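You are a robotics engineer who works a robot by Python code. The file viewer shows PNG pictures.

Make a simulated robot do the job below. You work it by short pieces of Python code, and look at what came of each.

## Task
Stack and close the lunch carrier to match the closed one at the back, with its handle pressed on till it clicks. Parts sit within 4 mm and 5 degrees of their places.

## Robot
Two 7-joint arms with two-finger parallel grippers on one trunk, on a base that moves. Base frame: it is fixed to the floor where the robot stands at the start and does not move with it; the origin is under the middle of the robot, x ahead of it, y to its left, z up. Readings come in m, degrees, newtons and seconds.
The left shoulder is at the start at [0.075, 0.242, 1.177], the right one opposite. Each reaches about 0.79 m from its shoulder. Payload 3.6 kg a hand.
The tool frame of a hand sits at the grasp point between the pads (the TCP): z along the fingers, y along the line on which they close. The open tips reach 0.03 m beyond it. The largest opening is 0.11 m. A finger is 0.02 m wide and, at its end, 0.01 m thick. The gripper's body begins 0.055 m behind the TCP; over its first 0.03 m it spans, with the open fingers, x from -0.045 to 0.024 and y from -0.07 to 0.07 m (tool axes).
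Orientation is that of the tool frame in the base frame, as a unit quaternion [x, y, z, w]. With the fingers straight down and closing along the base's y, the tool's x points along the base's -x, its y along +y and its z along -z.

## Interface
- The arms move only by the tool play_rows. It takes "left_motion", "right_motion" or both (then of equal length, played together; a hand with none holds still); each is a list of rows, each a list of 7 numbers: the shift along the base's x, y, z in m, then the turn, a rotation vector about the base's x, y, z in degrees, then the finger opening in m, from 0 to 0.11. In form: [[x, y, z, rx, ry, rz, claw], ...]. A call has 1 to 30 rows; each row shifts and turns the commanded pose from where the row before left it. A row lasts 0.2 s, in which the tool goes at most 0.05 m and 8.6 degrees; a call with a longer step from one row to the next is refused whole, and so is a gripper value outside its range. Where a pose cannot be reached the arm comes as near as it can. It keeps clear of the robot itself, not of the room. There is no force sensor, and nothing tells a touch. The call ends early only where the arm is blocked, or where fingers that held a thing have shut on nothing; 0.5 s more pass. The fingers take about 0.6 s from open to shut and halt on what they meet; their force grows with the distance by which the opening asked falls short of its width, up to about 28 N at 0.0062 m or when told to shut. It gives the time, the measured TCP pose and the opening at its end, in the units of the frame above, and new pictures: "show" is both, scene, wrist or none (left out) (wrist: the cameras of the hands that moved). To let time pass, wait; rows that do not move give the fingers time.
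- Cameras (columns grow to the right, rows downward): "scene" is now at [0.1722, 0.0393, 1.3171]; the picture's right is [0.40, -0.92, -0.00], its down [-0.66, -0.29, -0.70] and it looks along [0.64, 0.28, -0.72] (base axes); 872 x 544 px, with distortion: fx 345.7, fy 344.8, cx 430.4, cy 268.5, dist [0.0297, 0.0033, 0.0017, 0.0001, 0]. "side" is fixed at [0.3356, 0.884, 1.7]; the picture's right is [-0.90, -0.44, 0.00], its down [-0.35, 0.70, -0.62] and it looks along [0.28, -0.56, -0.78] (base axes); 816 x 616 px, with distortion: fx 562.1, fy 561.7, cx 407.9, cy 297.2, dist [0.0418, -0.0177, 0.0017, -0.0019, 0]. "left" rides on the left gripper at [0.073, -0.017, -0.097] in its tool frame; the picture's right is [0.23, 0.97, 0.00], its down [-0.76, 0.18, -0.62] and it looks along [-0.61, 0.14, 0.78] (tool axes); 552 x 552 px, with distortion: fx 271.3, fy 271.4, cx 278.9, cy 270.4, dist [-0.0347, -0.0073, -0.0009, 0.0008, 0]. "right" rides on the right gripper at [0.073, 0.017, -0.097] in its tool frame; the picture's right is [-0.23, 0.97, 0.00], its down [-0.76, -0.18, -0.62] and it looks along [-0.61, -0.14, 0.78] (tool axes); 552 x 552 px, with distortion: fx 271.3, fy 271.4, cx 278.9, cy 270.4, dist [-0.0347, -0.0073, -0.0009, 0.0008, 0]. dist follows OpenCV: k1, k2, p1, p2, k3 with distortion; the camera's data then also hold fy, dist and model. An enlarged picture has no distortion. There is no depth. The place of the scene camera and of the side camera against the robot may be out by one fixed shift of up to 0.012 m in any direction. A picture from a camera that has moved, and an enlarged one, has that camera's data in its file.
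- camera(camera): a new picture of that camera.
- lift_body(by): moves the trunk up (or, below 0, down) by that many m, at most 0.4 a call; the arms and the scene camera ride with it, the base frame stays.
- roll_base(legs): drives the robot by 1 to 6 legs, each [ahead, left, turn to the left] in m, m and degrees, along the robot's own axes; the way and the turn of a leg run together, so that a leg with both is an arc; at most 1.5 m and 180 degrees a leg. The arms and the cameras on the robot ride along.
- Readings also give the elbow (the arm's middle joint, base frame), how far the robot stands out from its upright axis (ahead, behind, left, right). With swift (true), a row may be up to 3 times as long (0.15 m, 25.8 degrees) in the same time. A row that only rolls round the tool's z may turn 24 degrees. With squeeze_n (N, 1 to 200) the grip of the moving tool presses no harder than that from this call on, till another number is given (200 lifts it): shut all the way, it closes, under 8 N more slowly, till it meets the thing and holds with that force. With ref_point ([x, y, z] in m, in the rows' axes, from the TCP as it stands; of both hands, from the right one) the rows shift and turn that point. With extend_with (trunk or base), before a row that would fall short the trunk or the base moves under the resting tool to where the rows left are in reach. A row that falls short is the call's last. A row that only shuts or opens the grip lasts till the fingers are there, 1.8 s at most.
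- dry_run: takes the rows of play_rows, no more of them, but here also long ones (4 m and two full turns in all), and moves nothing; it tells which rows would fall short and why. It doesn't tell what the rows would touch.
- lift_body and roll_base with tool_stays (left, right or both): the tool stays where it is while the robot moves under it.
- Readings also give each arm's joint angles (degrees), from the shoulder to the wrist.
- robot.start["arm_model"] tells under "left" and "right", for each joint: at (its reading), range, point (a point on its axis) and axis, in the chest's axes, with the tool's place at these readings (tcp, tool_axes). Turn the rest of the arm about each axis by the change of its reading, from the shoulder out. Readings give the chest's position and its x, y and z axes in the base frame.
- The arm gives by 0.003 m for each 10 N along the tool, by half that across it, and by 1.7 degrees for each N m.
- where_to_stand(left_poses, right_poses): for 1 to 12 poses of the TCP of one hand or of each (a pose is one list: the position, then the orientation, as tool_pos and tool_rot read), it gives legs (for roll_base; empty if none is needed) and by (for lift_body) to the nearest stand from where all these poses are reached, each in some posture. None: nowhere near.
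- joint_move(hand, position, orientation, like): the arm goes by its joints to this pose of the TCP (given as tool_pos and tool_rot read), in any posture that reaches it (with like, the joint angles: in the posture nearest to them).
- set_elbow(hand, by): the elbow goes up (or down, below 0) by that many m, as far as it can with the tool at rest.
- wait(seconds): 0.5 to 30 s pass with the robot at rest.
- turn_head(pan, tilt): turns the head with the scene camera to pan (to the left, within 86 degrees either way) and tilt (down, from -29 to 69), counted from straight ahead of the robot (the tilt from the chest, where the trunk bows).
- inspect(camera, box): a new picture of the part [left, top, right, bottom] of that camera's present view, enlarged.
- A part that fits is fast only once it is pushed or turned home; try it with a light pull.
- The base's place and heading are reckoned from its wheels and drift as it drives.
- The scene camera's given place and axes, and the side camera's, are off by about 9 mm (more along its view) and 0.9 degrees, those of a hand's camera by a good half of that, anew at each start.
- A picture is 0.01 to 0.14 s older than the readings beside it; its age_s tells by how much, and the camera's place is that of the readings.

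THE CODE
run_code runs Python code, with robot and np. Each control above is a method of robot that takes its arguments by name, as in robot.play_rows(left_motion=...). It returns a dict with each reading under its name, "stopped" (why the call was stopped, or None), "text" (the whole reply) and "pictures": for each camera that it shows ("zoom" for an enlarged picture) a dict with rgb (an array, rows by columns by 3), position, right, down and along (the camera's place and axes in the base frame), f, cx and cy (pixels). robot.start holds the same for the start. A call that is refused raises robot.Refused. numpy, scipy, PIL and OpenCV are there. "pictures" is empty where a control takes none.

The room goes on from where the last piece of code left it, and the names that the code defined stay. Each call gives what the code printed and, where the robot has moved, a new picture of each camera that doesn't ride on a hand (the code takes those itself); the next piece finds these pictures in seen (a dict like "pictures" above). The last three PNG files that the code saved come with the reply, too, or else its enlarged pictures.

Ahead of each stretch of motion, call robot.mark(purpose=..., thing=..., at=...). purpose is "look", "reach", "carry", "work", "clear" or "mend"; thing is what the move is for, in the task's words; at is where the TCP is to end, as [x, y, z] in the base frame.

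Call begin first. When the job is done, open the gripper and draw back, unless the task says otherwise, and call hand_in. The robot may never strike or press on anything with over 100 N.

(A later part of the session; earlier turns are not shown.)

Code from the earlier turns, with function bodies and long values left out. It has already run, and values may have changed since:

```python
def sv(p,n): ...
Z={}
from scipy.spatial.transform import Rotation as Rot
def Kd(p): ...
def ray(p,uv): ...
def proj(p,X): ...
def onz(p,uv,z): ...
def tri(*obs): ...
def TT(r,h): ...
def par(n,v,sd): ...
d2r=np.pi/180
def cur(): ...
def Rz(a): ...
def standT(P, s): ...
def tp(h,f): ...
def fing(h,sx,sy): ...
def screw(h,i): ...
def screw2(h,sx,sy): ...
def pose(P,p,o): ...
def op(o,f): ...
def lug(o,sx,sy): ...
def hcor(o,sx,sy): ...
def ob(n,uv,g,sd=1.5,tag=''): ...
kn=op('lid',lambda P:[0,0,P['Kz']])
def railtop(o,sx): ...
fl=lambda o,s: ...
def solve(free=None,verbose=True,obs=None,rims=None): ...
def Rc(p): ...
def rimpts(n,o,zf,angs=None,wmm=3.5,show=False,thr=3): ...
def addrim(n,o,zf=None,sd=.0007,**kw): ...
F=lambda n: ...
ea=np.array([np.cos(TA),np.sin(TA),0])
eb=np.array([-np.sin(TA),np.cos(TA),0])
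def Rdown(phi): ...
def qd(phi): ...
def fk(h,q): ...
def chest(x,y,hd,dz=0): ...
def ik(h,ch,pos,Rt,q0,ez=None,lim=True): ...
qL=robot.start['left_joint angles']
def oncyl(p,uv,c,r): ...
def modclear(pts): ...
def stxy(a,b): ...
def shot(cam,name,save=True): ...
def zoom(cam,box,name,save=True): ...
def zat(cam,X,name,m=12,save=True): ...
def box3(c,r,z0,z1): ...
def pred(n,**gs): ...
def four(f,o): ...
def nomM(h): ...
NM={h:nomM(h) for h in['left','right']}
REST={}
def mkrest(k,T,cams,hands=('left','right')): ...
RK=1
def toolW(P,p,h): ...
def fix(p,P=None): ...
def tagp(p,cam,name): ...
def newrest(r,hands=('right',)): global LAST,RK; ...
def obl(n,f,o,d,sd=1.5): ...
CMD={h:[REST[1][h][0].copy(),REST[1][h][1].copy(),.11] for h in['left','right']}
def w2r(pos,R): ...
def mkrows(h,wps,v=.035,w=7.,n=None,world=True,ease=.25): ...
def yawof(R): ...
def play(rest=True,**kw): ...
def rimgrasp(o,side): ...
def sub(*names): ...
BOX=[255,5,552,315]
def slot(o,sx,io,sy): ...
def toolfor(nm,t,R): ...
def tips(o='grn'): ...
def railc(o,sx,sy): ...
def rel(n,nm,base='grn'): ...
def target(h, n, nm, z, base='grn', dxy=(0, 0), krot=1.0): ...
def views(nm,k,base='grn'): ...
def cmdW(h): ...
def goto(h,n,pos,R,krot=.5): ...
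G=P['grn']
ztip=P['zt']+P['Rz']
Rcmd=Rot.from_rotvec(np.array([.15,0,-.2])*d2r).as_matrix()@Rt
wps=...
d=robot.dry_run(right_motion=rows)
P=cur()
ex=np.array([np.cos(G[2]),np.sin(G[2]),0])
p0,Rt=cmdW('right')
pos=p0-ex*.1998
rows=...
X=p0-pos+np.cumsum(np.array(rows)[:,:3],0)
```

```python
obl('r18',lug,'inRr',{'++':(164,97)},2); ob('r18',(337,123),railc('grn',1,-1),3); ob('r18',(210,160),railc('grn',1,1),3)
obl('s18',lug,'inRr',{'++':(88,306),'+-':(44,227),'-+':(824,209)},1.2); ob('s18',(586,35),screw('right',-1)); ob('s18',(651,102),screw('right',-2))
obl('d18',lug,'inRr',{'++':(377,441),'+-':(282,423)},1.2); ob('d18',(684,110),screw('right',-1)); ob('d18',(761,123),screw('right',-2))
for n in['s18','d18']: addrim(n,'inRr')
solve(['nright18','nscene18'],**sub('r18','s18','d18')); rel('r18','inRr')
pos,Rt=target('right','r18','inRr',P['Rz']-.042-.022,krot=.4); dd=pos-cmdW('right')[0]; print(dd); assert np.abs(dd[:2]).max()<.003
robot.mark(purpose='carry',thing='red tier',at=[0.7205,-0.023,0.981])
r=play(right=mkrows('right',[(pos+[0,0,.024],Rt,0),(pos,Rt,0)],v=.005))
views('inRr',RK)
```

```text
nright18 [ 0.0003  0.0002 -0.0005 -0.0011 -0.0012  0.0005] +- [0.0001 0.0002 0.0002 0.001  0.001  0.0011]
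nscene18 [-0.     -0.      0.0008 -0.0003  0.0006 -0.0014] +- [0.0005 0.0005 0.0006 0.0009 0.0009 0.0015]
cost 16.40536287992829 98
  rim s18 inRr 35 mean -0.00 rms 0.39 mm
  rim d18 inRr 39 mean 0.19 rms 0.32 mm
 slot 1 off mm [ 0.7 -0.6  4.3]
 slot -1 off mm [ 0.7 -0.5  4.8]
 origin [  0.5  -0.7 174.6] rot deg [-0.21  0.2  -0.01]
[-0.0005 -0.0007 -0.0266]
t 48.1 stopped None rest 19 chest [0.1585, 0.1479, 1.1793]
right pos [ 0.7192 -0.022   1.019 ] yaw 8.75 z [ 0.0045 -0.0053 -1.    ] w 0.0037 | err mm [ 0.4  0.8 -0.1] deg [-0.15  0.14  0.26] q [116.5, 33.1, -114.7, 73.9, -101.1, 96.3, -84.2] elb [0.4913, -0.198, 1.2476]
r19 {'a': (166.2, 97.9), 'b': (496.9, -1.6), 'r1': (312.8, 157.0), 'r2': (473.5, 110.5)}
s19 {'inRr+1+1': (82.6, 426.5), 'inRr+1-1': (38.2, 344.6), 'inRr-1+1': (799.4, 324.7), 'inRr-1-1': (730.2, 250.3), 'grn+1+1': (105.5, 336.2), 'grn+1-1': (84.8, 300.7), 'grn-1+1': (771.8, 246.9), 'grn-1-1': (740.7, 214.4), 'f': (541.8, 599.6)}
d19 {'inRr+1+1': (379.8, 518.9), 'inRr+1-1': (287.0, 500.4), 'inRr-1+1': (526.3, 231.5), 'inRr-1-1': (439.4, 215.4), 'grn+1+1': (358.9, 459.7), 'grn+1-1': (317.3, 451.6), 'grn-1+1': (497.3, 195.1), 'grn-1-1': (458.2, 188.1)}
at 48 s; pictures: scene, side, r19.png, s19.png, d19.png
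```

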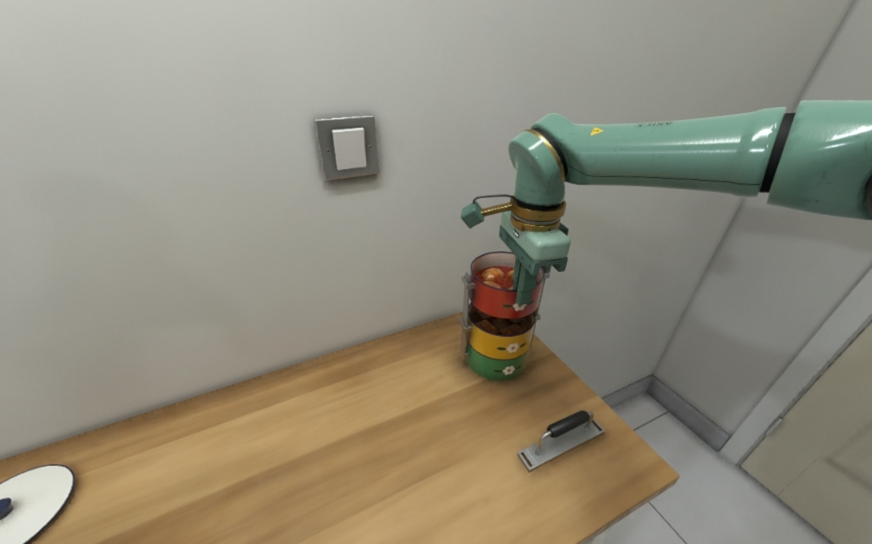

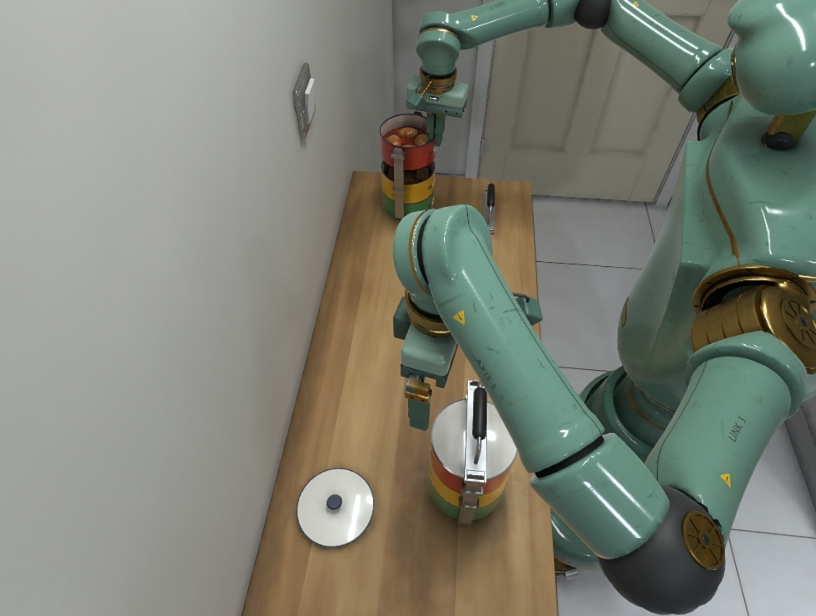

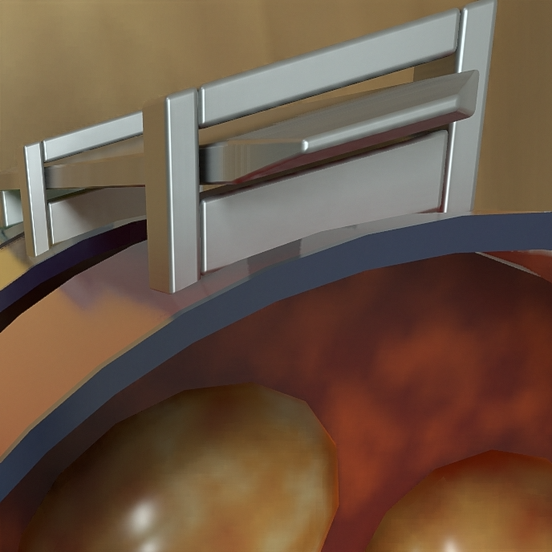

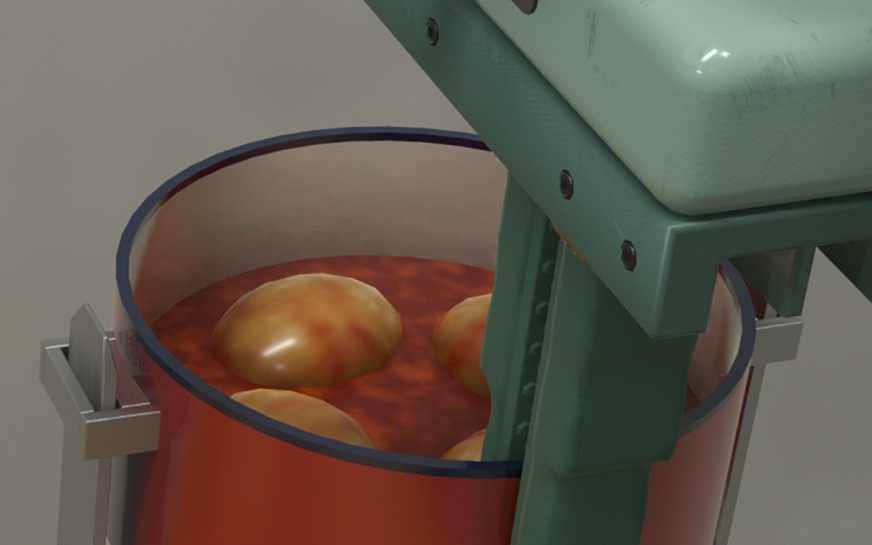

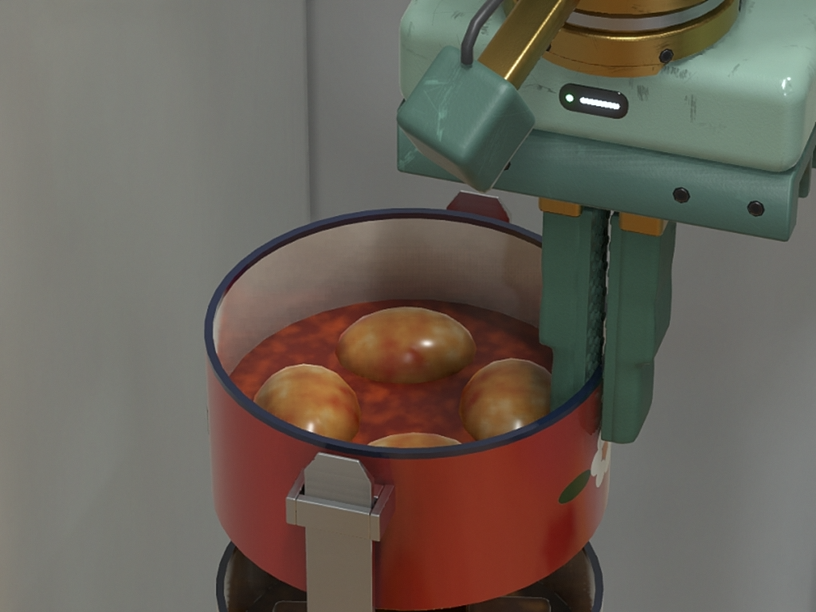

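```python
ob('r19',(459,103),railc('grn',1,-1),3); ob('r19',(305,146),railc('grn',1,1),3)
obl('s19',lug,'inRr',{'++':(84,423),'+-':(41,341),'-+':(804,321)},1.2); obl('d19',lug,'inRr',{'++':(380,516),'+-':(286,498)},1.2)
ob('s19',(566,184),screw('right',-1)); ob('s19',(629,255),screw('right',-2)); ob('s19',(432,32),screw('right',1)); ob('d19',(681,195),screw('right',-1)); ob('d19',(756,208),screw('right',-2))
for n in['s19','d19']: addrim(n,'inRr')
solve(['nright19','nscene19'],**sub('r19','s19','d19')); rel('r19','inRr')
pos,Rt=target('right','r19','inRr',2*P['pitch']-.0012,krot=.4); dd=pos-cmdW('right')[0]; print(dd); assert np.abs(dd[:2]).max()<.003 and -.045<dd[2]<0
r=play(right=mkrows('right',[(pos+[0,0,.02],Rt,0),(pos,Rt,0)],v=.008))
zat('scene',box3(G,.07,.8,1.0),'s20',2); pred('s20',**four(lug,'inRr'),f=fl('grn',1))
zat('side',box3(G,.07,.83,1.0),'d20',2); pred('d20',**four(lug,'inRr')); rel('d20','inRr')
```

```text
nright19 [ 0.0006 -0.0006  0.0004 -0.     -0.0009  0.0005] +- [0.0001 0.0001 0.0002 0.001  0.0009 0.0011]
nscene19 [-0.0003 -0.0001  0.0005 -0.0002  0.0002 -0.0006] +- [0.0005 0.0005 0.0006 0.0009 0.0009 0.0013]
cost 15.954694684827805 98
  out r19 [459. 103.] [ 6.0314 -0.4271]
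  rim s19 inRr 35 mean -0.11 rms 0.36 mm
  rim d19 inRr 39 mean 0.12 rms 0.29 mm
 slot 1 off mm [  0.5  -0.1 -21.4]
 slot -1 off mm [  0.5  -0.1 -20.9]
 origin [  0.3  -0.2 148.9] rot deg [-0.19  0.2  -0.03]
[-0.0001 -0.0005 -0.0402]
t 50.0 stopped None rest 20 chest [0.1562, 0.1478, 1.1799]
right pos [ 0.7189 -0.024   0.9802] yaw 8.76 z [ 0.0078 -0.0041 -1.    ] w 0.0037 | err mm [ 0.2 -0.8  1.3] deg [-0.15 -0.14  0.26] q [112.1, 33.5, -114.5, 74.5, -102.2, 91.6, -81.4] elb [0.4944, -0.2039, 1.2283]
s20 {'inRr+1+1': (289.1, 215.2), 'inRr+1-1': (269.7, 176.4), 'inRr-1+1': (602.0, 167.6), 'inRr-1-1': (572.2, 132.2), 'f': (454.4, 471.4)}
d20 {'inRr+1+1': (386.4, 344.4), 'inRr+1-1': (313.3, 329.3), 'inRr-1+1': (501.5, 112.2), 'inRr-1-1': (433.0, 99.0)}
 slot 1 off mm [ -0.8   0.9 -60.4]
 slot -1 off mm [ -0.8   1.1 -60.1]
 origin [ -0.9   0.8 109.8] rot deg [-0.34  0.15 -0.05]
at 50 s; pictures: scene, side, s20.png, d20.png
```

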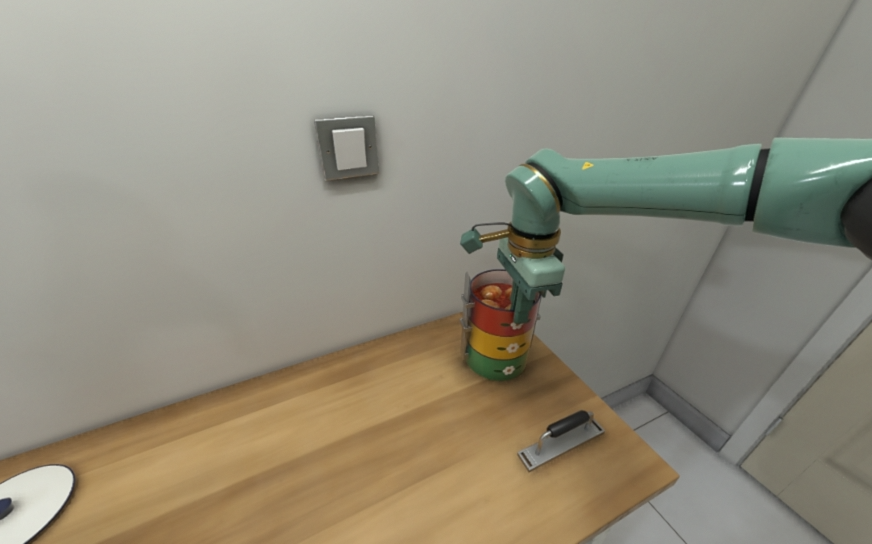

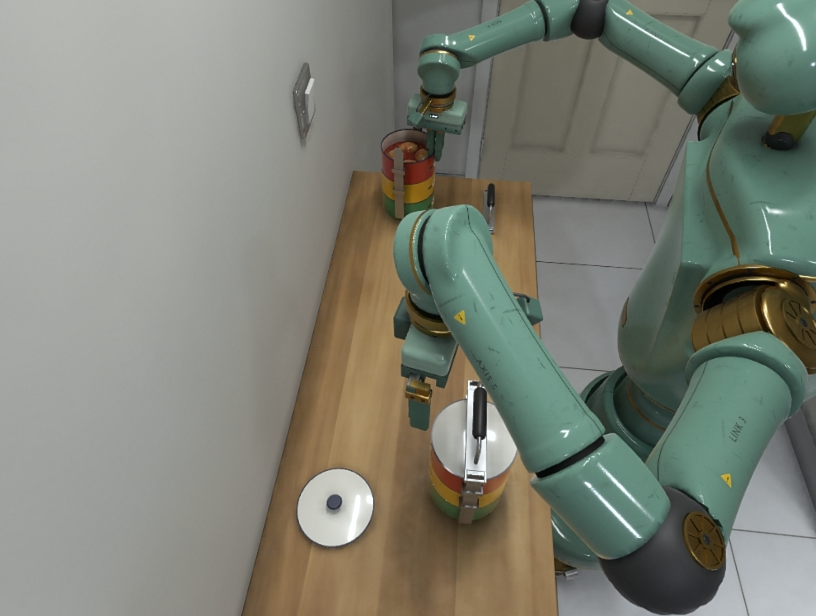

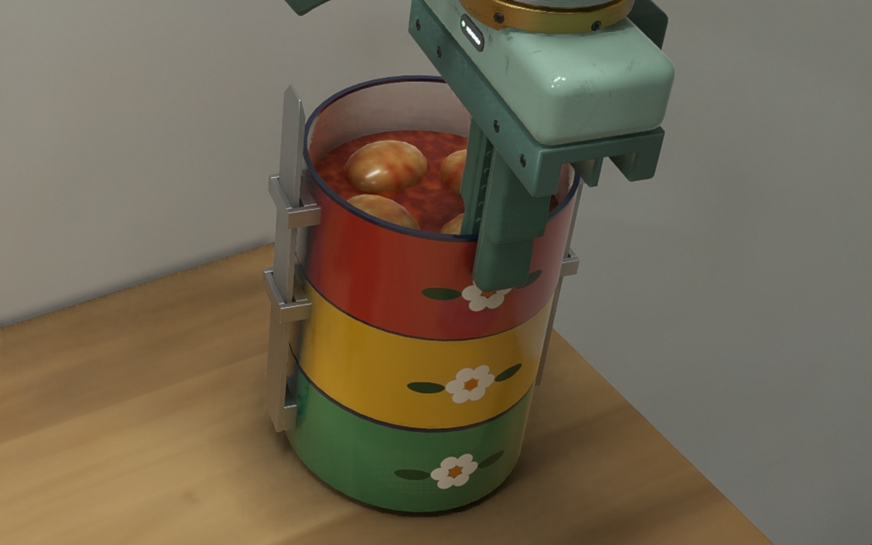

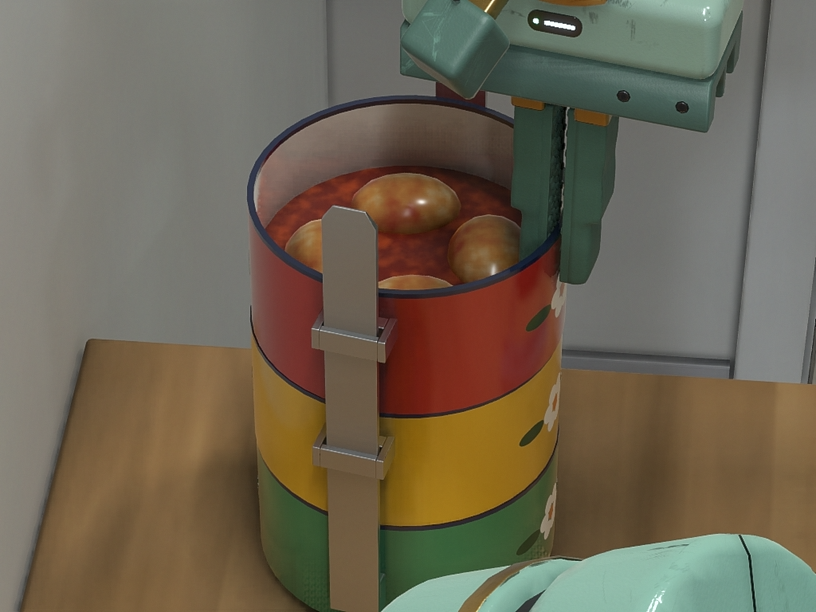

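```python
p0,R0=cmdW('right'); pe=np.array([.60,-.04,1.03])
robot.mark(purpose='clear',thing='red tier',at=[float(x) for x in pe])
play(right=[[0]*6+[.015]],rest=False)
r=play(right=mkrows('right',[(p0+[0,0,.033],R0,.015),(p0+[-.035,-.004,.05],R0,.018),(pe,Rdown(10),.04)],v=.03))
for h in ['left']:
    c=shot(h,'left21',False); print(TT(r,h)[0],CMD[h][0])
L=P['lid']; print(L)
ch=(np.array(r['chest position']),np.array(r['chest axes']).T)
for ph in (98,75,50):
  for ez in(1.1,1.14,1.18):
    q,e,pts=ik('left',ch,[*L,.84],Rdown(ph),qL,ez); print(ph,q.round(0),round(e,1),pts[3].round(3),modclear(pts).round(3))
rowsL=mkrows('left',[([L[0]-.02,L[1]-.012,1.07],Rdown(103),.06),([*L,.90],Rdown(110),.045)],v=.035)
print(robot.dry_run(left_motion=rowsL)['text'])
print('room',[(onz(F('scene0'),uv,0)@ea,onz(F('scene0'),uv,0)@eb) for uv in[(775,392),(840,487)]],[(onz(F('side0'),uv,0)@ea,onz(F('side0'),uv,0)@eb) for uv in[(665,207),(712,210),(800,470)]])
zoom('scene',[0,460,90,544],'s21_lid'); zoom('side',[310,478,360,528],'d21_knob');
```

```text
t 50.5 stopped None rest 20 chest [0.1563, 0.1479, 1.1798]
right pos [ 0.7208 -0.0232  0.9784] yaw 8.76 z [-0.0039 -0.0046 -1.    ] w 0.015 | err mm [ 2.1  0.  -0.5] deg [-0.18  0.53  0.26] q [111.9, 33.1, -114.6, 73.4, -101.7, 92.0, -82.3] elb [0.5007, -0.1987, 1.2256]
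t 52.7 stopped None rest 21 chest [0.1561, 0.1479, 1.1798]
right pos [ 0.5994 -0.0427  1.0307] yaw 9.78 z [ 0.0014 -0.0049 -1.    ] w 0.0408 | err mm [ 0.8 -0.8  0.7] deg [-0.28 -0.08 -0.05] q [124.1, 50.1, -114.3, 109.1, -105.9, 97.1, -67.0] elb [0.4406, -0.2806, 1.2598]
[0.4567 0.5695 1.1572] [0.4578 0.5694 1.1575]
[0.5706 0.6707]
98 [ 74.  56. -78.  67. 108. -92.  38.] 0.0 [0.29  0.655 1.1  ] 0.071
98 [  90.   56. -106.   67.  117.  -79.   34.] 0.0 [0.303 0.656 1.14 ] 0.083
98 [ 105.   51. -133.   67.  129.  -67.   27.] 0.0 [0.324 0.645 1.179] 0.097
75 [ 74.  56. -78.  67. 108. -92.  15.] 0.0 [0.29  0.655 1.1  ] 0.071
75 [  90.   56. -106.   67.  117.  -79.   11.] 0.0 [0.303 0.656 1.14 ] 0.083
75 [ 105.   51. -133.   67.  129.  -67.    4.] 0.0 [0.324 0.645 1.179] 0.097
50 [ 74.  56. -78.  67. 108. -92. -10.] 0.0 [0.29  0.655 1.1  ] 0.071
50 [  90.   56. -106.   67.  117.  -79.  -14.] 0.0 [0.303 0.656 1.14 ] 0.083
50 [ 104.   51. -132.   67.  129.  -67.  -21.] 0.0 [0.323 0.646 1.178] 0.096
every row is in reach
room [(np.float64(0.8675433243366604), np.float64(-1.2898960456079116)), (np.float64(0.5645401167413907), np.float64(-1.2793778931488708))] [(np.float64(-0.32191498084767767), np.float64(-1.2639110736565808)), (np.float64(-0.5214131160977554), np.float64(-1.2630616349495123)), (np.float64(-0.5084710905389395), np.float64(-0.08438425290239293))]
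at 53 s; pictures: scene, side, s21_lid.png, d21_knob.png
```

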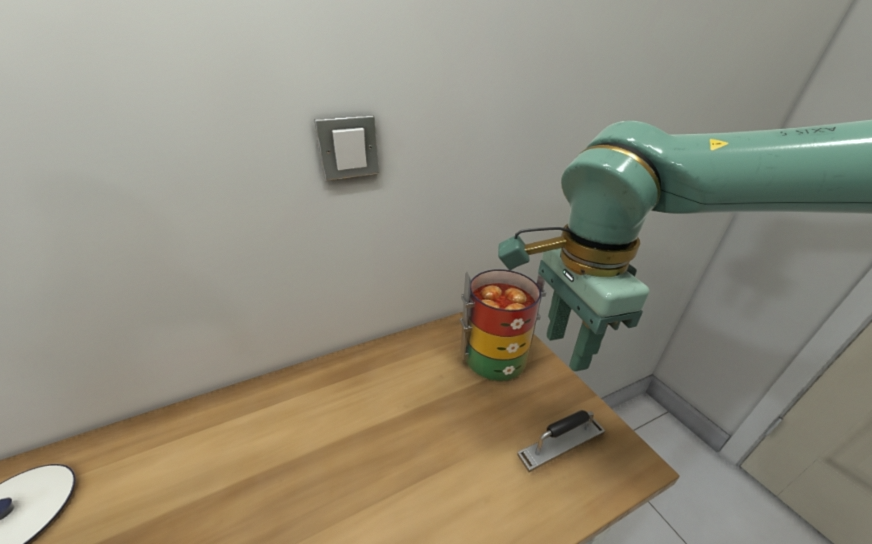

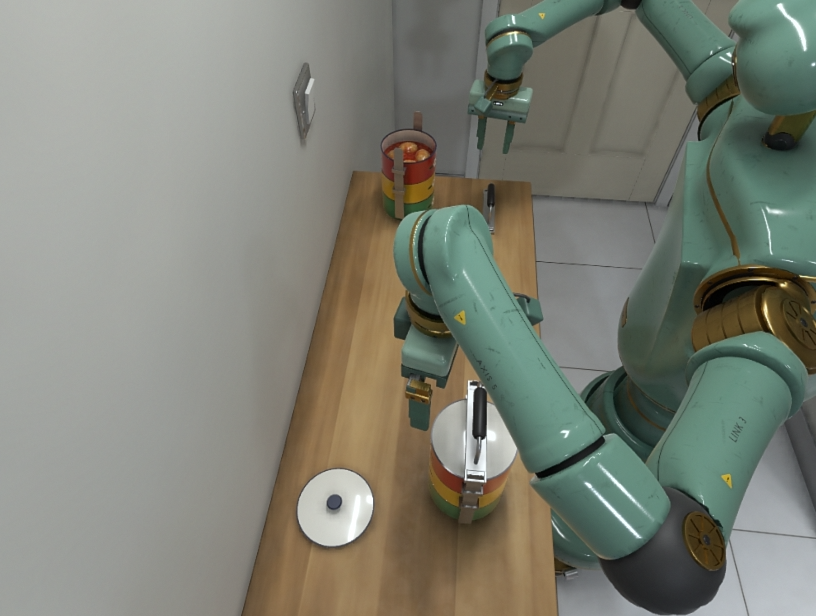

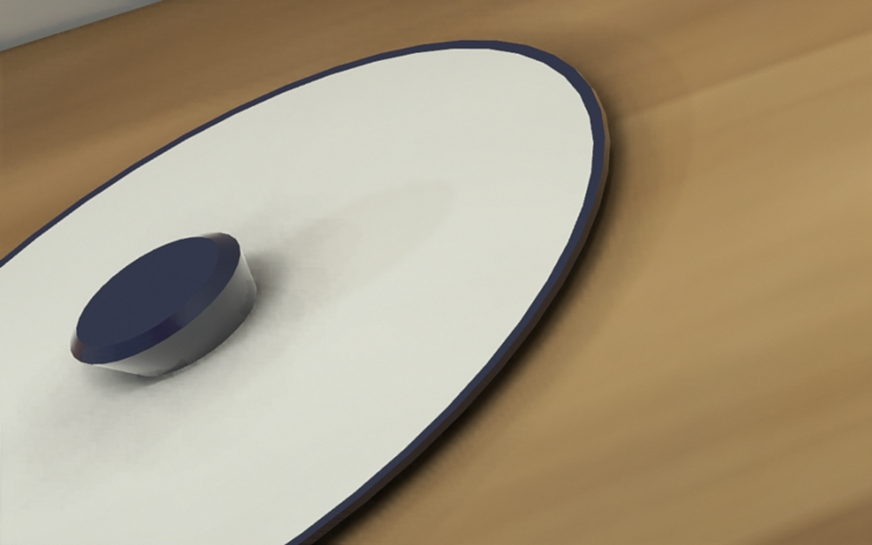

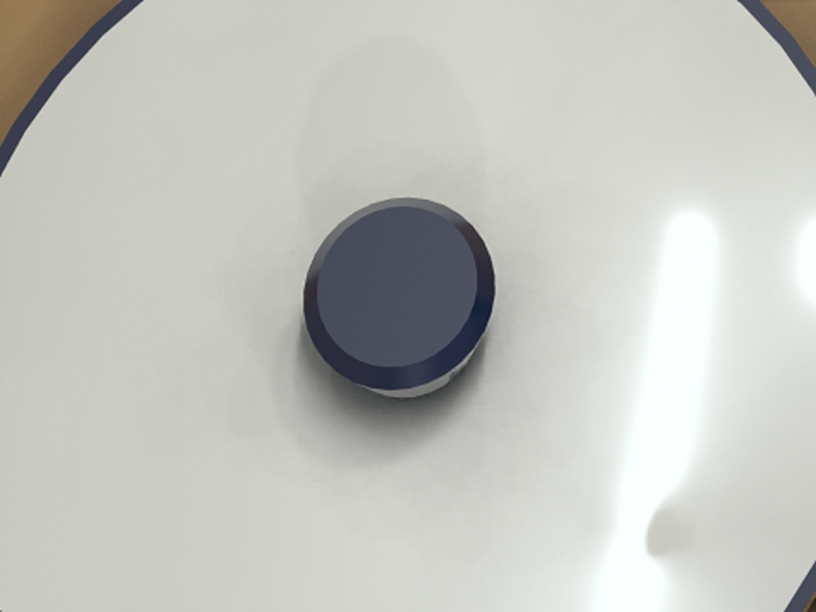

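```python
def oncyl2(p,uv,c,r):
    v=ray(p,uv); o=p['position']; d=o[:2]-c[:2]; A=v[:2]@v[:2]; B=2*d@v[:2]; C=d@d-r*r; t=(-B-np.sqrt(B*B-4*A*C))/(2*A); return o+v*t
K_,e=tri((F('s21_lid'),(149,286)),(F('d21_knob'),(397,286))); print('knob top',K_,e,'base',oncyl2(F('s21_lid'),(222,342),K_,.012))
rowsL=mkrows('left',[([L[0]-.02,L[1]-.015,1.07],Rdown(98),.06),([*L,.895],Rdown(98),.045)],v=.035)
d=robot.dry_run(left_motion=rowsL); print(d['text'])
robot.mark(purpose='reach',thing='lid',at=[*map(float,L),0.845])
r=play(left=rowsL)
sv(Z['left22'],'left22.png'); pred('left22',k=kn)
zat('left',box3(L,.062,.8,.81),'l22',5); pred('l22',k=kn,**four(fing,'left'))
```

```text
knob top [0.5706 0.6709 0.8268] [0.0005, 0.0005] base [0.5656 0.66   0.8146]
every row is in reach
t 56.3 stopped None rest 22 chest [0.1563, 0.1479, 1.1797]
left pos [0.5702 0.6695 0.8947] yaw 97.75 z [-0.0023 -0.0003 -1.    ] w 0.0441 | err mm [-1.1  0.7 -0.3] deg [-0.02  0.13 -0.08] q [83.3, 59.7, -83.0, 72.7, 114.3, -98.0, 42.9] elb [0.2836, 0.6663, 1.1304]
left22 {'k': (279.6, 207.6)}
l22 {'k': (274.0, 360.6), 'left+1+1': (409.9, 429.3), 'left+1-1': (169.7, 379.3), 'left-1+1': (376.9, 511.8), 'left-1-1': (155.1, 469.5)}
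at 56 s; pictures: scene, side, left22.png, l22.png
```

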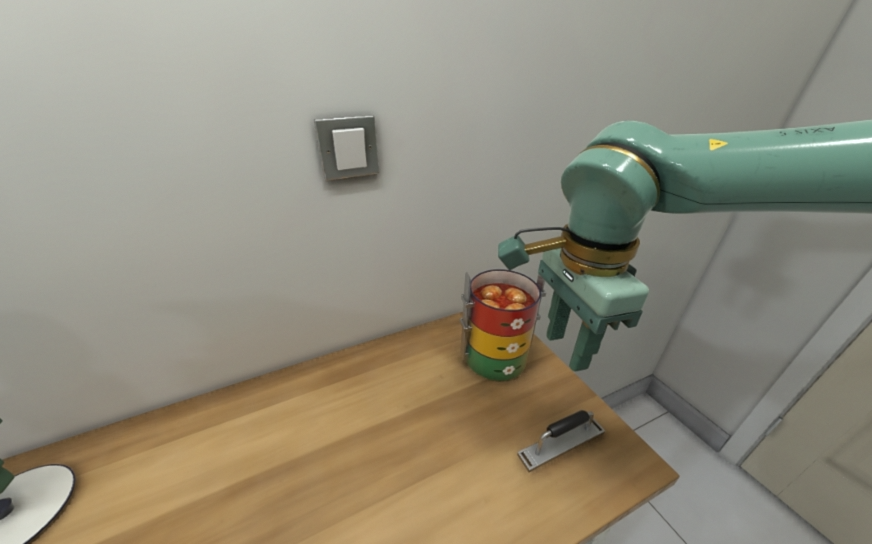

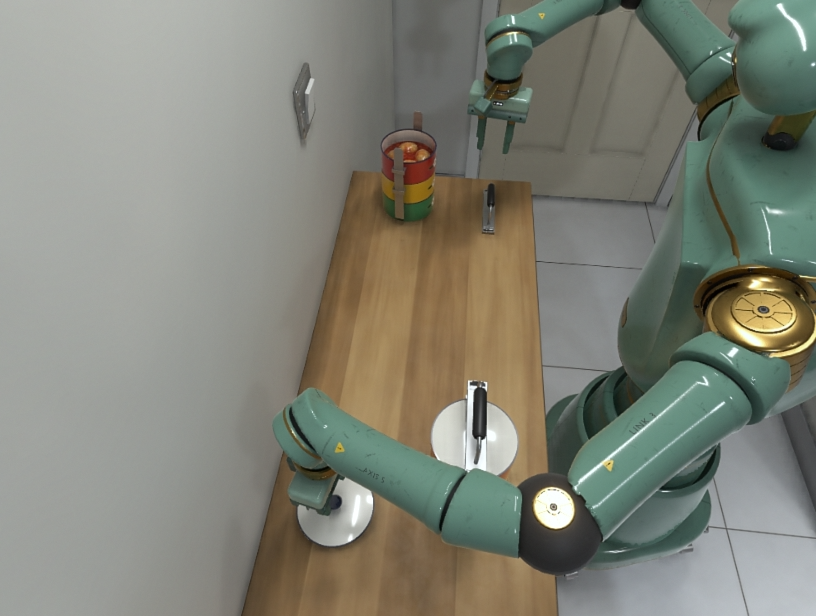

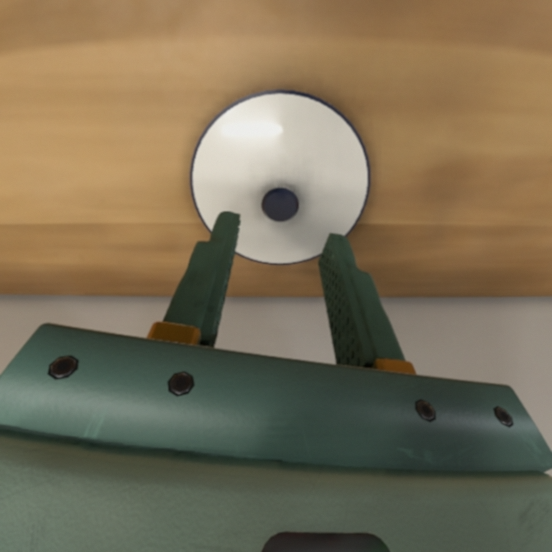

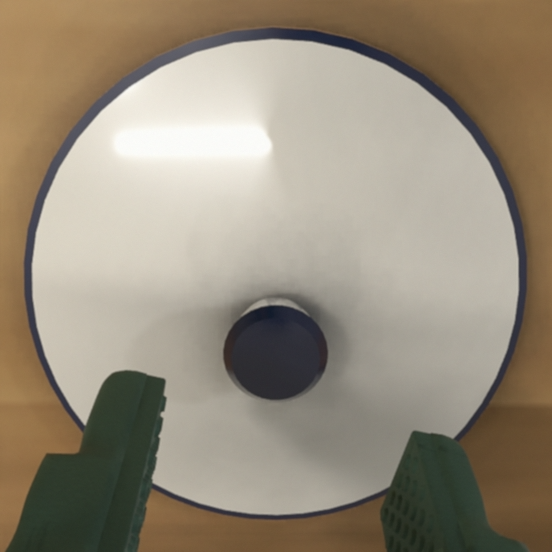

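```python
ob('l22',(275.5,355),kn,1.5); ob('l22',(412,431),fing('left',1,1),3); ob('l22',(167,378),fing('left',1,-1),3); ob('l22',(379,511),fing('left',-1,1),3)
ob('s21_lid',(149,286),kn,3); ob('d21_knob',(397,286),kn,2)
lz=lambda P:(P['Dz'],P['RL'])
addrim('l22','lid',lz); addrim('s21_lid','lid',lz)
solve(['left','nleft22','nleft0','lid','Kz','Dz','RL','nscene21'],**sub('l22','s21_lid','d21_knob','d_lid','left0','l_red','l_model','s_lg','d_lg','s_model'))
P=cur(); L=P['lid']
print('knob base',oncyl2(F('l22'),(273,297),L,.012))
pos,Rt=goto('left','l22',[*L,.8455],Rdown(98)); dd=pos-cmdW('left')[0]; print(dd); assert np.abs(dd[:2]).max()<.004
```

```text
left [-0.0012 -0.0051  0.0065 -0.0039 -0.0014 -0.0013] +- [0.0002 0.0002 0.0001 0.0013 0.0013 0.0013]
lid [0.5704 0.6708] +- [0.0002 0.0002]
Kz [0.0274] +- [0.0007]
Dz [0.0073] +- [0.0006]
RL [0.06] +- [0.0001]
nleft0 [-0.0002 -0.0001 -0.0003 -0.0008  0.0003 -0.0001] +- [0.0002 0.0002 0.0001 0.001  0.0012 0.0012]
nscene21 [ 0.0001  0.0001 -0.     -0.0001  0.0001 -0.0003] +- [0.0006 0.0006 0.0007 0.0013 0.0011 0.0013]
nleft22 [ 0.0004  0.0001  0.      0.0001 -0.0001  0.    ] +- [0.0003 0.0003 0.0004 0.0013 0.0014 0.0014]
cost 25.863114369403807 280
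  out l22 [275.5 355. ] [-0.4153  3.2821]
  rim l_red red 48 mean 0.05 rms 0.12 mm
  rim d_lid lid 48 mean -0.03 rms 0.05 mm
  rim s_model mod 21 mean 0.08 rms 0.59 mm
  rim l_model mod 23 mean -0.02 rms 0.15 mm
  rim l22 lid 32 mean 0.04 rms 0.12 mm
  rim s21_lid lid 26 mean -0.04 rms 0.06 mm
knob base [0.5594 0.6661 0.8197]
[ 0.0005 -0.0007 -0.0492]
at 56 s; pictures: none, as the robot has not moved
```

```python
pos=pos-[0,0,.0008]
r=play(left=mkrows('left',[(pos,Rt,.036)],v=.014))
zoom('left',[140,70,420,350],'l23',False); print(onz(F('l23'),proj(F('l23'),kn(P,None)),P['zt']+P['Kz']))
par('lid2',L,.05); pts=addrim('l23','lid2',lz); solve(['lid2'],**sub('l23'))
assert len(pts)>15 and np.linalg.norm(cur()['lid2']-L)<.003
r=play(left=[[0]*7]); zoom('left',[140,70,420,350],'l24')
robot.mark(purpose='carry',thing='lid',at=[float(G[0]),float(G[1]),1.01])
r=play(left=[[0,0,.005,0,0,0,0],[0,0,.015,0,0,0,0],[0,0,.015,0,0,0,0]]); zoom('left',[140,70,420,350],'l25');
```

```text
t 57.9 stopped None rest 23 chest [0.1563, 0.1479, 1.1797]
left pos [0.5705 0.6682 0.8453] yaw 97.73 z [ 0.0026 -0.0004 -1.    ] w 0.0369 | err mm [-1.3  0.   0.3] deg [-0.03 -0.09 -0.14] q [77.4, 57.5, -82.7, 69.2, 109.8, -90.1, 38.4] elb [0.2891, 0.6603, 1.1089]
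[0.5704 0.6708 0.8255]
lid2 [0.5715 0.6702] +- [0.0002 0.0002]
cost 0.07825533983810029 26
  rim l23 lid2 26 mean 0.02 rms 0.05 mm
t 58.4 stopped None rest 24 chest [0.1564, 0.148, 1.1797]
left pos [0.5702 0.6692 0.8449] yaw 97.71 z [ 0.002  -0.0005 -1.    ] w 0.0226 | err mm [-1.6  1.1 -0.1] deg [-0.03 -0.05 -0.16] q [77.4, 57.4, -82.7, 68.9, 109.8, -90.2, 38.3] elb [0.29, 0.6602, 1.1089]
t 59.4 stopped None rest 25 chest [0.1563, 0.1479, 1.1797]
left pos [0.5701 0.669  0.8803] yaw 97.81 z [ 0.0022 -0.0003 -1.    ] w 0.0225 | err mm [-1.7  0.9  0.3] deg [-0.02 -0.06 -0.06] q [80.9, 59.4, -82.1, 72.3, 112.6, -95.7, 41.8] elb [0.2855, 0.6643, 1.1244]
at 59 s; pictures: scene, side, l24.png, l25.png
```

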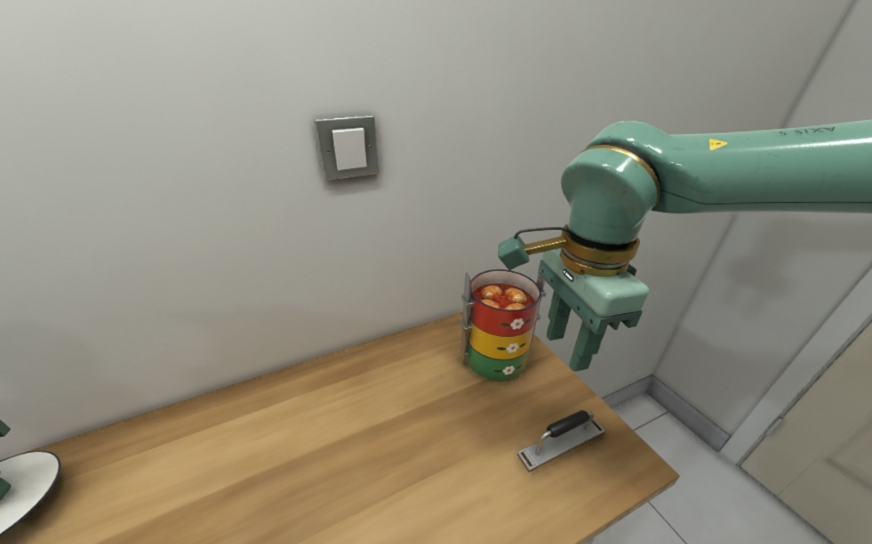

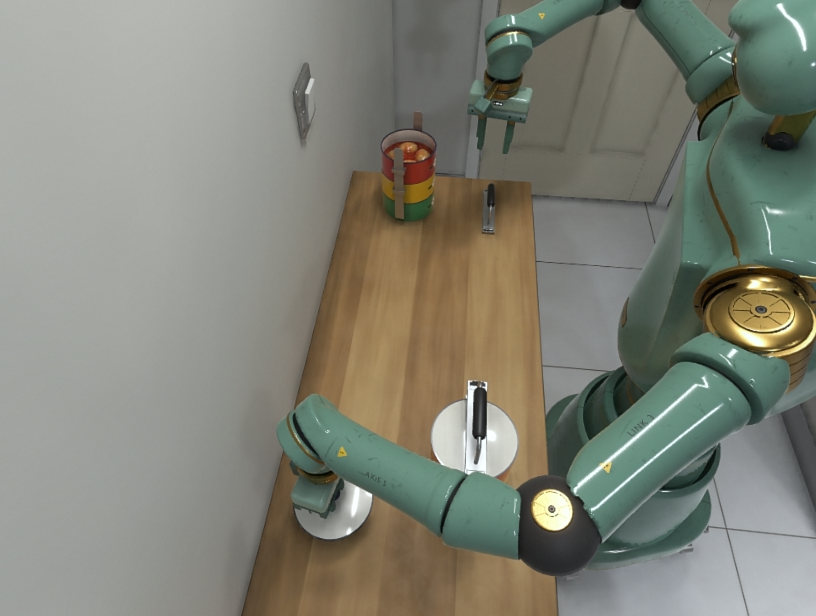

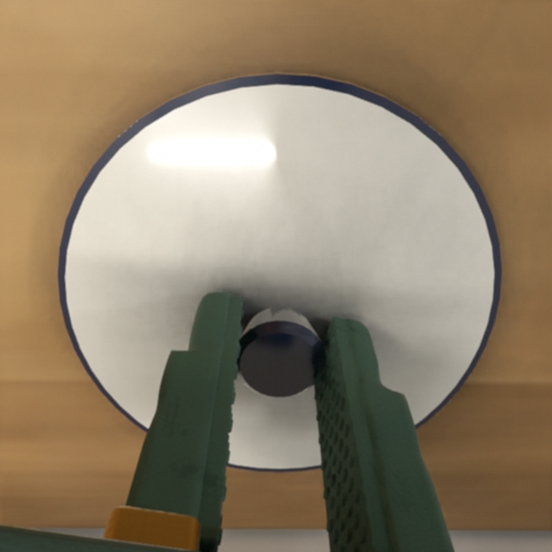

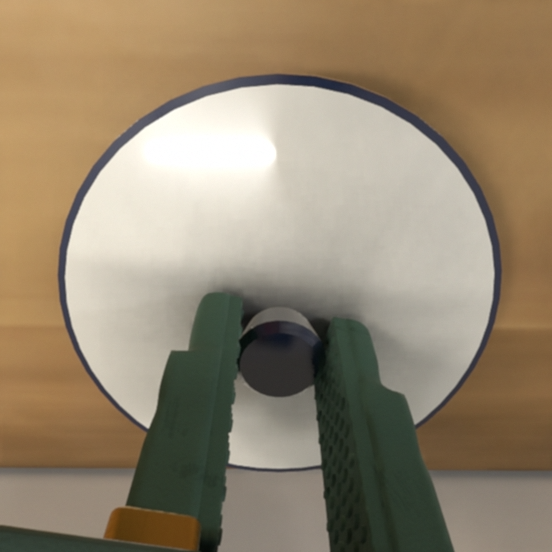

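```python
par('inLl',[0,0,.047,0,0,0],[.003,.001,.002,.01,.02,1e-4]); addrim('l25','inLl',lz); solve(['inLl'],**sub('l25'))
p0,R0=cmdW('left')
rowsL=mkrows('left',[([.572,.655,1.02],R0,0),([.59,.55,1.085],Rz(-2*d2r)@R0,0),([.635,.357,1.085],Rz(-8*d2r)@R0,0)],v=.035)
d=robot.dry_run(left_motion=rowsL); print(len(rowsL),d['text']); assert 'every row' in d['text']
r=play(left=rowsL); assert not r['stopped'] and r['left_width']>.02
b0=np.array(r['robot x, y, heading']); old={h:TT(r,h) for h in NM}
r=robot.roll_base(legs=[[.057,-.345,10.2]]); print(r['text'])
STAND=2; par('st2',cur()['st1'],[.012,.012,.02]); newrest(r,('left','right'))
for h in NM: CMD[h]=[REST[RK][h][0].copy(),REST[RK][h][1].copy(),CMD[h][2]]
```

```text
inLl [-0.0011 -0.      0.0464 -0.0002 -0.0014 -0.    ] +- [0.0003 0.0002 0.0005 0.0085 0.0173 0.0001]
cost 0.12895207429634414 27
  rim l25 inLl 27 mean 0.00 rms 0.02 mm
16 every row is in reach
t 63.1 stopped None rest 26 chest [0.1566, 0.1477, 1.1797]
left pos [0.6332 0.3553 1.0836] yaw 89.70 z [-0.0058  0.002  -1.    ] w 0.0225 | err mm [-1.6  0.3 -1.4] deg [ 0.12  0.4  -0.16] q [110.6, 26.1, -90.2, 78.9, 140.4, -119.9, 86.2] elb [0.4106, 0.5379, 1.2361]
time_s: 65.5
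left_tool_pos: [0.7183, 0.1234, 1.0852]
left_tool_rot: [-0.086, 0.996, 0.002, -0.002]
left_width: 0.0225
left_joint angles: [110.6, 26.1, -90.2, 79.0, 140.4, -119.9, 86.2]
left_elbow: [0.4694, 0.2635, 1.2339]
right_tool_pos: [0.7567, -0.2752, 1.0313]
right_tool_rot: [0.575, 0.818, -0.001, 0.001]
right_width: 0.0408
right_joint angles: [124.1, 50.1, -114.3, 109.1, -105.9, 97.1, -67.1]
right_elbow: [0.6423, -0.5359, 1.2613]
trunk travel left (down, up): [-0.293, 0.47]
robot x, y, heading: [0.2367, -0.1837, 17.8]
stands out: [0.61, 0.279, 0.419, 0.537]
chest position: [0.2872, -0.1642, 1.1792]
chest axes: [[0.9408, 0.3019, -0.1543], [-0.3057, 0.9521, -0.0005], [0.1467, 0.0476, 0.988]]
head pan, tilt: [-12.0, 33.1]
at 65 s; pictures: scene, side
```

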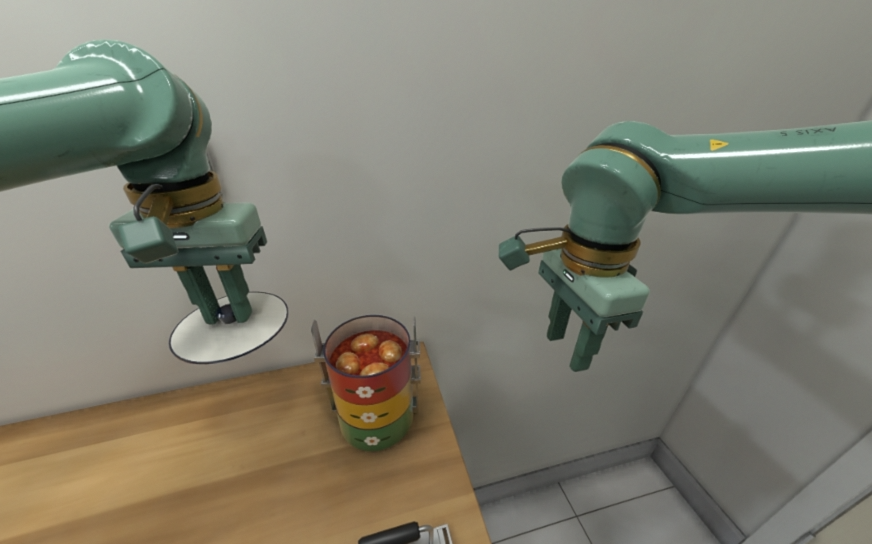

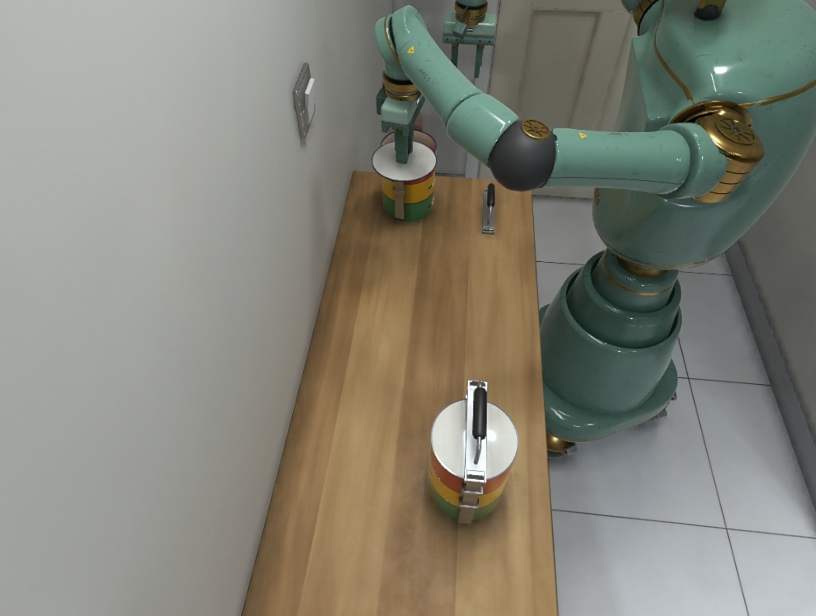

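```python
P=cur()
def stk(i,f): return op('grn',lambda P:np.array(f(P))+[0,0,i*P['pitch']])
def sfl(i): return stk(i,lambda P:[0,P['R']+.001,P['Fz']])
topz=lambda P:(P['H']+2*P['pitch'],P['R'])
zat('scene',box3(G,.07,.8,1.012),'s27',3); pred('s27',**four(railc,'grn'),f0=sfl(0),f1=sfl(1),f2=sfl(2),tc=op('tcB',lambda P:[0,0,0]))
zat('left',box3(G,.07,.8,1.012),'l27',3); pred('l27',**four(railc,'grn'),f0=sfl(0),f1=sfl(1),f2=sfl(2))
zoom('scene',[110,215,300,370],'s27b'); pred('s27b',**{'s%d'%i:screw('left',i) for i in(2,1,-1,-2)})
zoom('side',[360,115,450,195],'d27',False);
```

```text
s27 {'grn+1+1': (274.8, 124.9), 'grn+1-1': (281.4, 105.7), 'grn-1+1': (592.5, 113.4), 'grn-1-1': (592.1, 94.8), 'f0': (462.3, 479.8), 'f1': (451.1, 409.8), 'f2': (438.5, 330.7), 'tc': (618.7, 174.3)}
l27 {'grn+1+1': (416.3, 390.2), 'grn+1-1': (417.3, 424.3), 'grn-1+1': (-108.8, 277.5), 'grn-1-1': (-84.5, 320.9), 'f0': (398.4, 74.6), 'f1': (346.4, 83.2), 'f2': (271.4, 95.5)}
s27b {'s2': (197.4, 157.7), 's1': (277.0, 154.9), 's-1': (468.5, 148.1), 's-2': (545.9, 145.3)}
at 65 s; pictures: s27.png, l27.png, s27b.png
```

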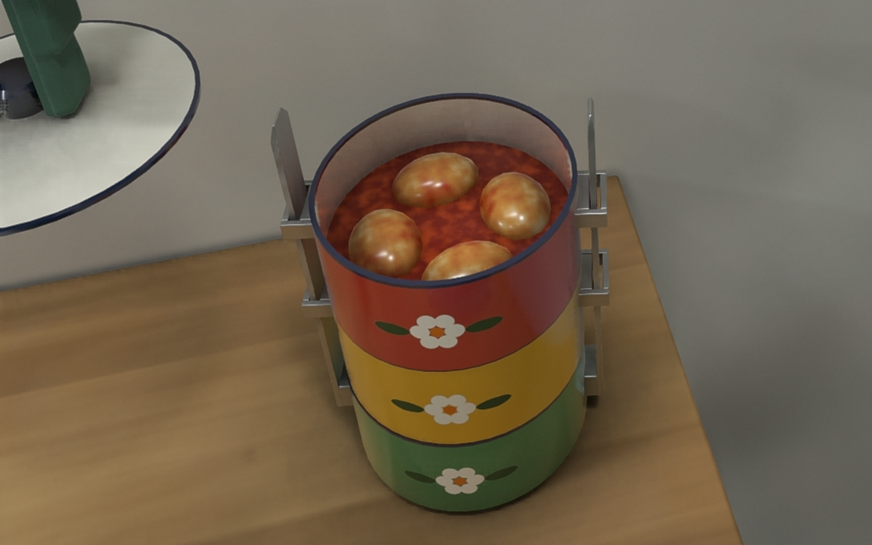

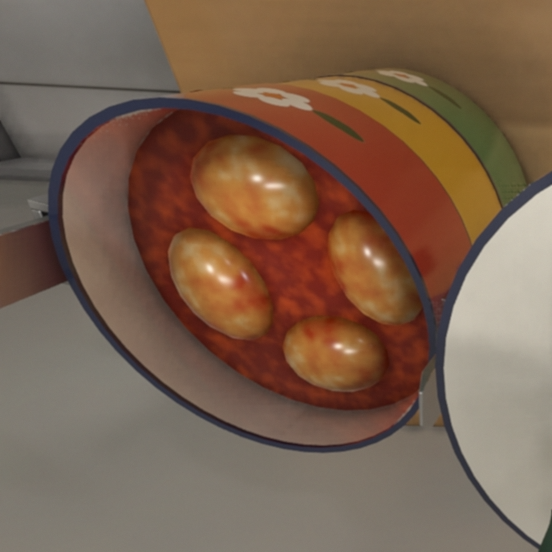

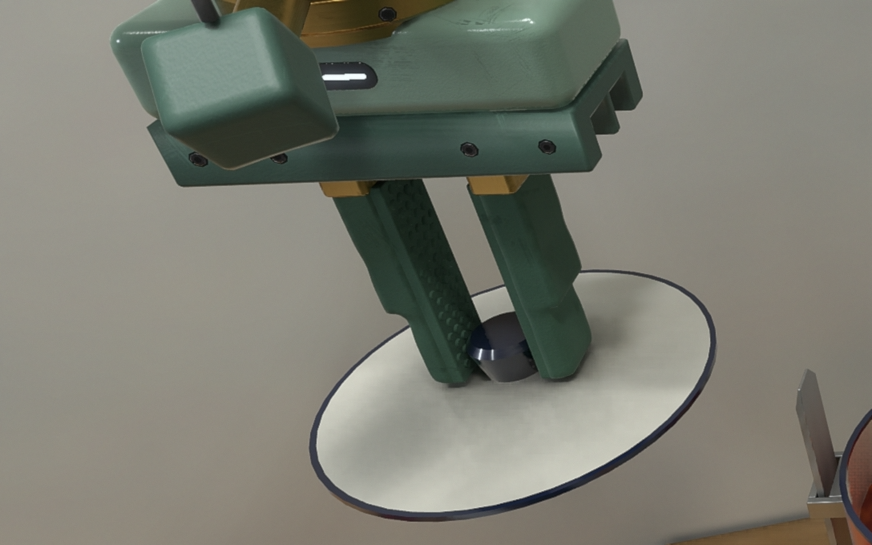

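```python
obl('s27',railc,'grn',{'++':(274,127),'+-':(282,108),'-+':(591,115),'--':(590,98)},1.2)
for i,uv in enumerate([(460,481),(450,410),(437,332)]): ob('s27',uv,sfl(i),1.2)
for i,uv in enumerate([(402,77),(350,86),(273,97)]): ob('l27',uv,sfl(i),2)
ob('s27',(617,175),op('tcB',lambda P:[0,0,0]),2); obl('l27',railc,'grn',{'++':(420,391),'+-':(421,425)},1.5)
ob('s27b',(197,159),screw('left',2)); ob('s27b',(469,149),screw('left',-1)); ob('s27b',(546,146),screw('left',-2))
addrim('s27','grn',topz); addrim('l27','grn',topz); addrim('s27b','inLl',lz); addrim('d27','inLl',lz)
solve(['st2','nleft27','nscene27','inLl'],**sub('s27','l27','s27b','l25','d27')); P=cur()
def lidtarget(n,z,krot=.6):
    P=cur(); t,R=pose(P,Z[n],'inLl'); to,Ro=toolW(P,Z[n],'left'); ax=np.cross(R[:,2],[0,0,1]); D=Rot.from_rotvec(ax*krot).as_matrix()
    td=np.array([P['grn'][0],P['grn'][1],P['zt']+z]); p0,R0=cmdW('left'); print('lid off mm',((t-[*P['grn'][:2],P['zt']+3*P['pitch']])*1e3).round(1),'tilt',(ax/d2r).round(2))
    return p0+td+D@(to-t)-to,D@R0
pos,Rt=lidtarget('l27',3*P['pitch']+.018); print(pos); assert np.linalg.norm(pos[:2]-G[:2])<.004
p0,R0=cmdW('left'); u=(p0-pos)*[1,1,0]; u/=np.linalg.norm(u)
rowsL=mkrows('left',[(pos+u*.014+[0,0,.054],Rt,0),(pos+[0,0,.043],Rt,0),(pos+[0,0,.03],Rt,0),(pos,Rt,0)],v=.016)
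X=p0-pos+np.cumsum(np.array(rowsL)[:,:3],0); print(np.c_[X@u,X[:,2]+3*P['pitch']+.018-P['Rz']].round(4).T)
d=robot.dry_run(left_motion=rowsL); print(d['text']); assert 'every row' in d['text']
r=play(left=rowsL+[[0]*7])
zoom('left',[120,50,440,370],'l28'); pred('l28',**four(railc,'grn'))
zat('scene',box3(G,.07,.94,1.012),'s28',3); pred('s28',**four(railc,'grn'),f2=sfl(2))
zat('side',box3(G,.07,.94,1.012),'d28',3); pred('d28',**four(railc,'grn'))
```

```text
inLl [-0.0011 -0.0001  0.0462  0.0023  0.0045 -0.    ] +- [0.0002 0.0001 0.0002 0.0023 0.0033 0.0001]
st2 [0.0014 0.0014 0.007 ] +- [0.0005 0.0005 0.002 ]
nleft27 [-0.0003 -0.0002 -0.0003  0.0007  0.0011 -0.0001] +- [0.0005 0.0005 0.0002 0.001  0.0012 0.0013]
nscene27 [-0.0004 -0.0005  0.0005 -0.0013  0.0003 -0.0003] +- [0.0006 0.0005 0.0005 0.001  0.0012 0.0011]
cost 21.61320017762621 225
  out s27 [282. 108.] [-1.8412 -2.3403]
  out s27 [590.  98.] [ 1.3488 -2.4618]
  rim l25 inLl 27 mean -0.05 rms 0.08 mm
  rim s27 grn 48 mean 0.21 rms 0.25 mm
  rim l27 grn 44 mean 0.06 rms 0.14 mm
  rim s27b inLl 33 mean -0.01 rms 0.24 mm
  rim d27 inLl 41 mean 0.08 rms 0.22 mm
lid off mm [-58.8 137.4  76.2] tilt [-0.11  0.03  0.  ]
[ 0.7785 -0.0121  1.0273]
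[[ 0.1456  0.1342  0.1191  0.1039  0.0887  0.0735  0.0584  0.0432  0.028   0.0129  0.0007  0.      0.      0.      0.    ]
 [ 0.029   0.029   0.0289  0.0288  0.0285  0.0281  0.0276  0.0269  0.0259  0.0246  0.0162  0.0011 -0.014  -0.0254 -0.0292]]
every row is in reach
t 68.7 stopped None rest 28 chest [0.2877, -0.1644, 1.1791]
left pos [ 0.7775 -0.0152  1.0264] yaw 99.86 z [-0.0053  0.0025 -1.    ] w 0.0225 | err mm [ 1.  -1.1 -0.9] deg [ 0.06  0.1  -0.02] q [104.4, 0.7, -91.8, 57.5, 132.3, -112.0, 85.3] elb [0.5359, 0.1441, 1.2053]
l28 {'grn+1+1': (503.2, 386.8), 'grn+1-1': (481.8, 415.6), 'grn-1+1': (35.7, 284.6), 'grn-1-1': (38.9, 324.7)}
s28 {'grn+1+1': (194.7, 185.1), 'grn+1-1': (204.9, 156.0), 'grn-1+1': (677.4, 168.7), 'grn-1-1': (677.0, 140.3), 'f2': (442.6, 498.4)}
d28 {'grn+1+1': (347.0, 352.7), 'grn+1-1': (298.8, 343.3), 'grn-1+1': (507.5, 45.9), 'grn-1-1': (462.1, 37.7)}
at 69 s; pictures: scene, side, l28.png, s28.png, d28.png
```

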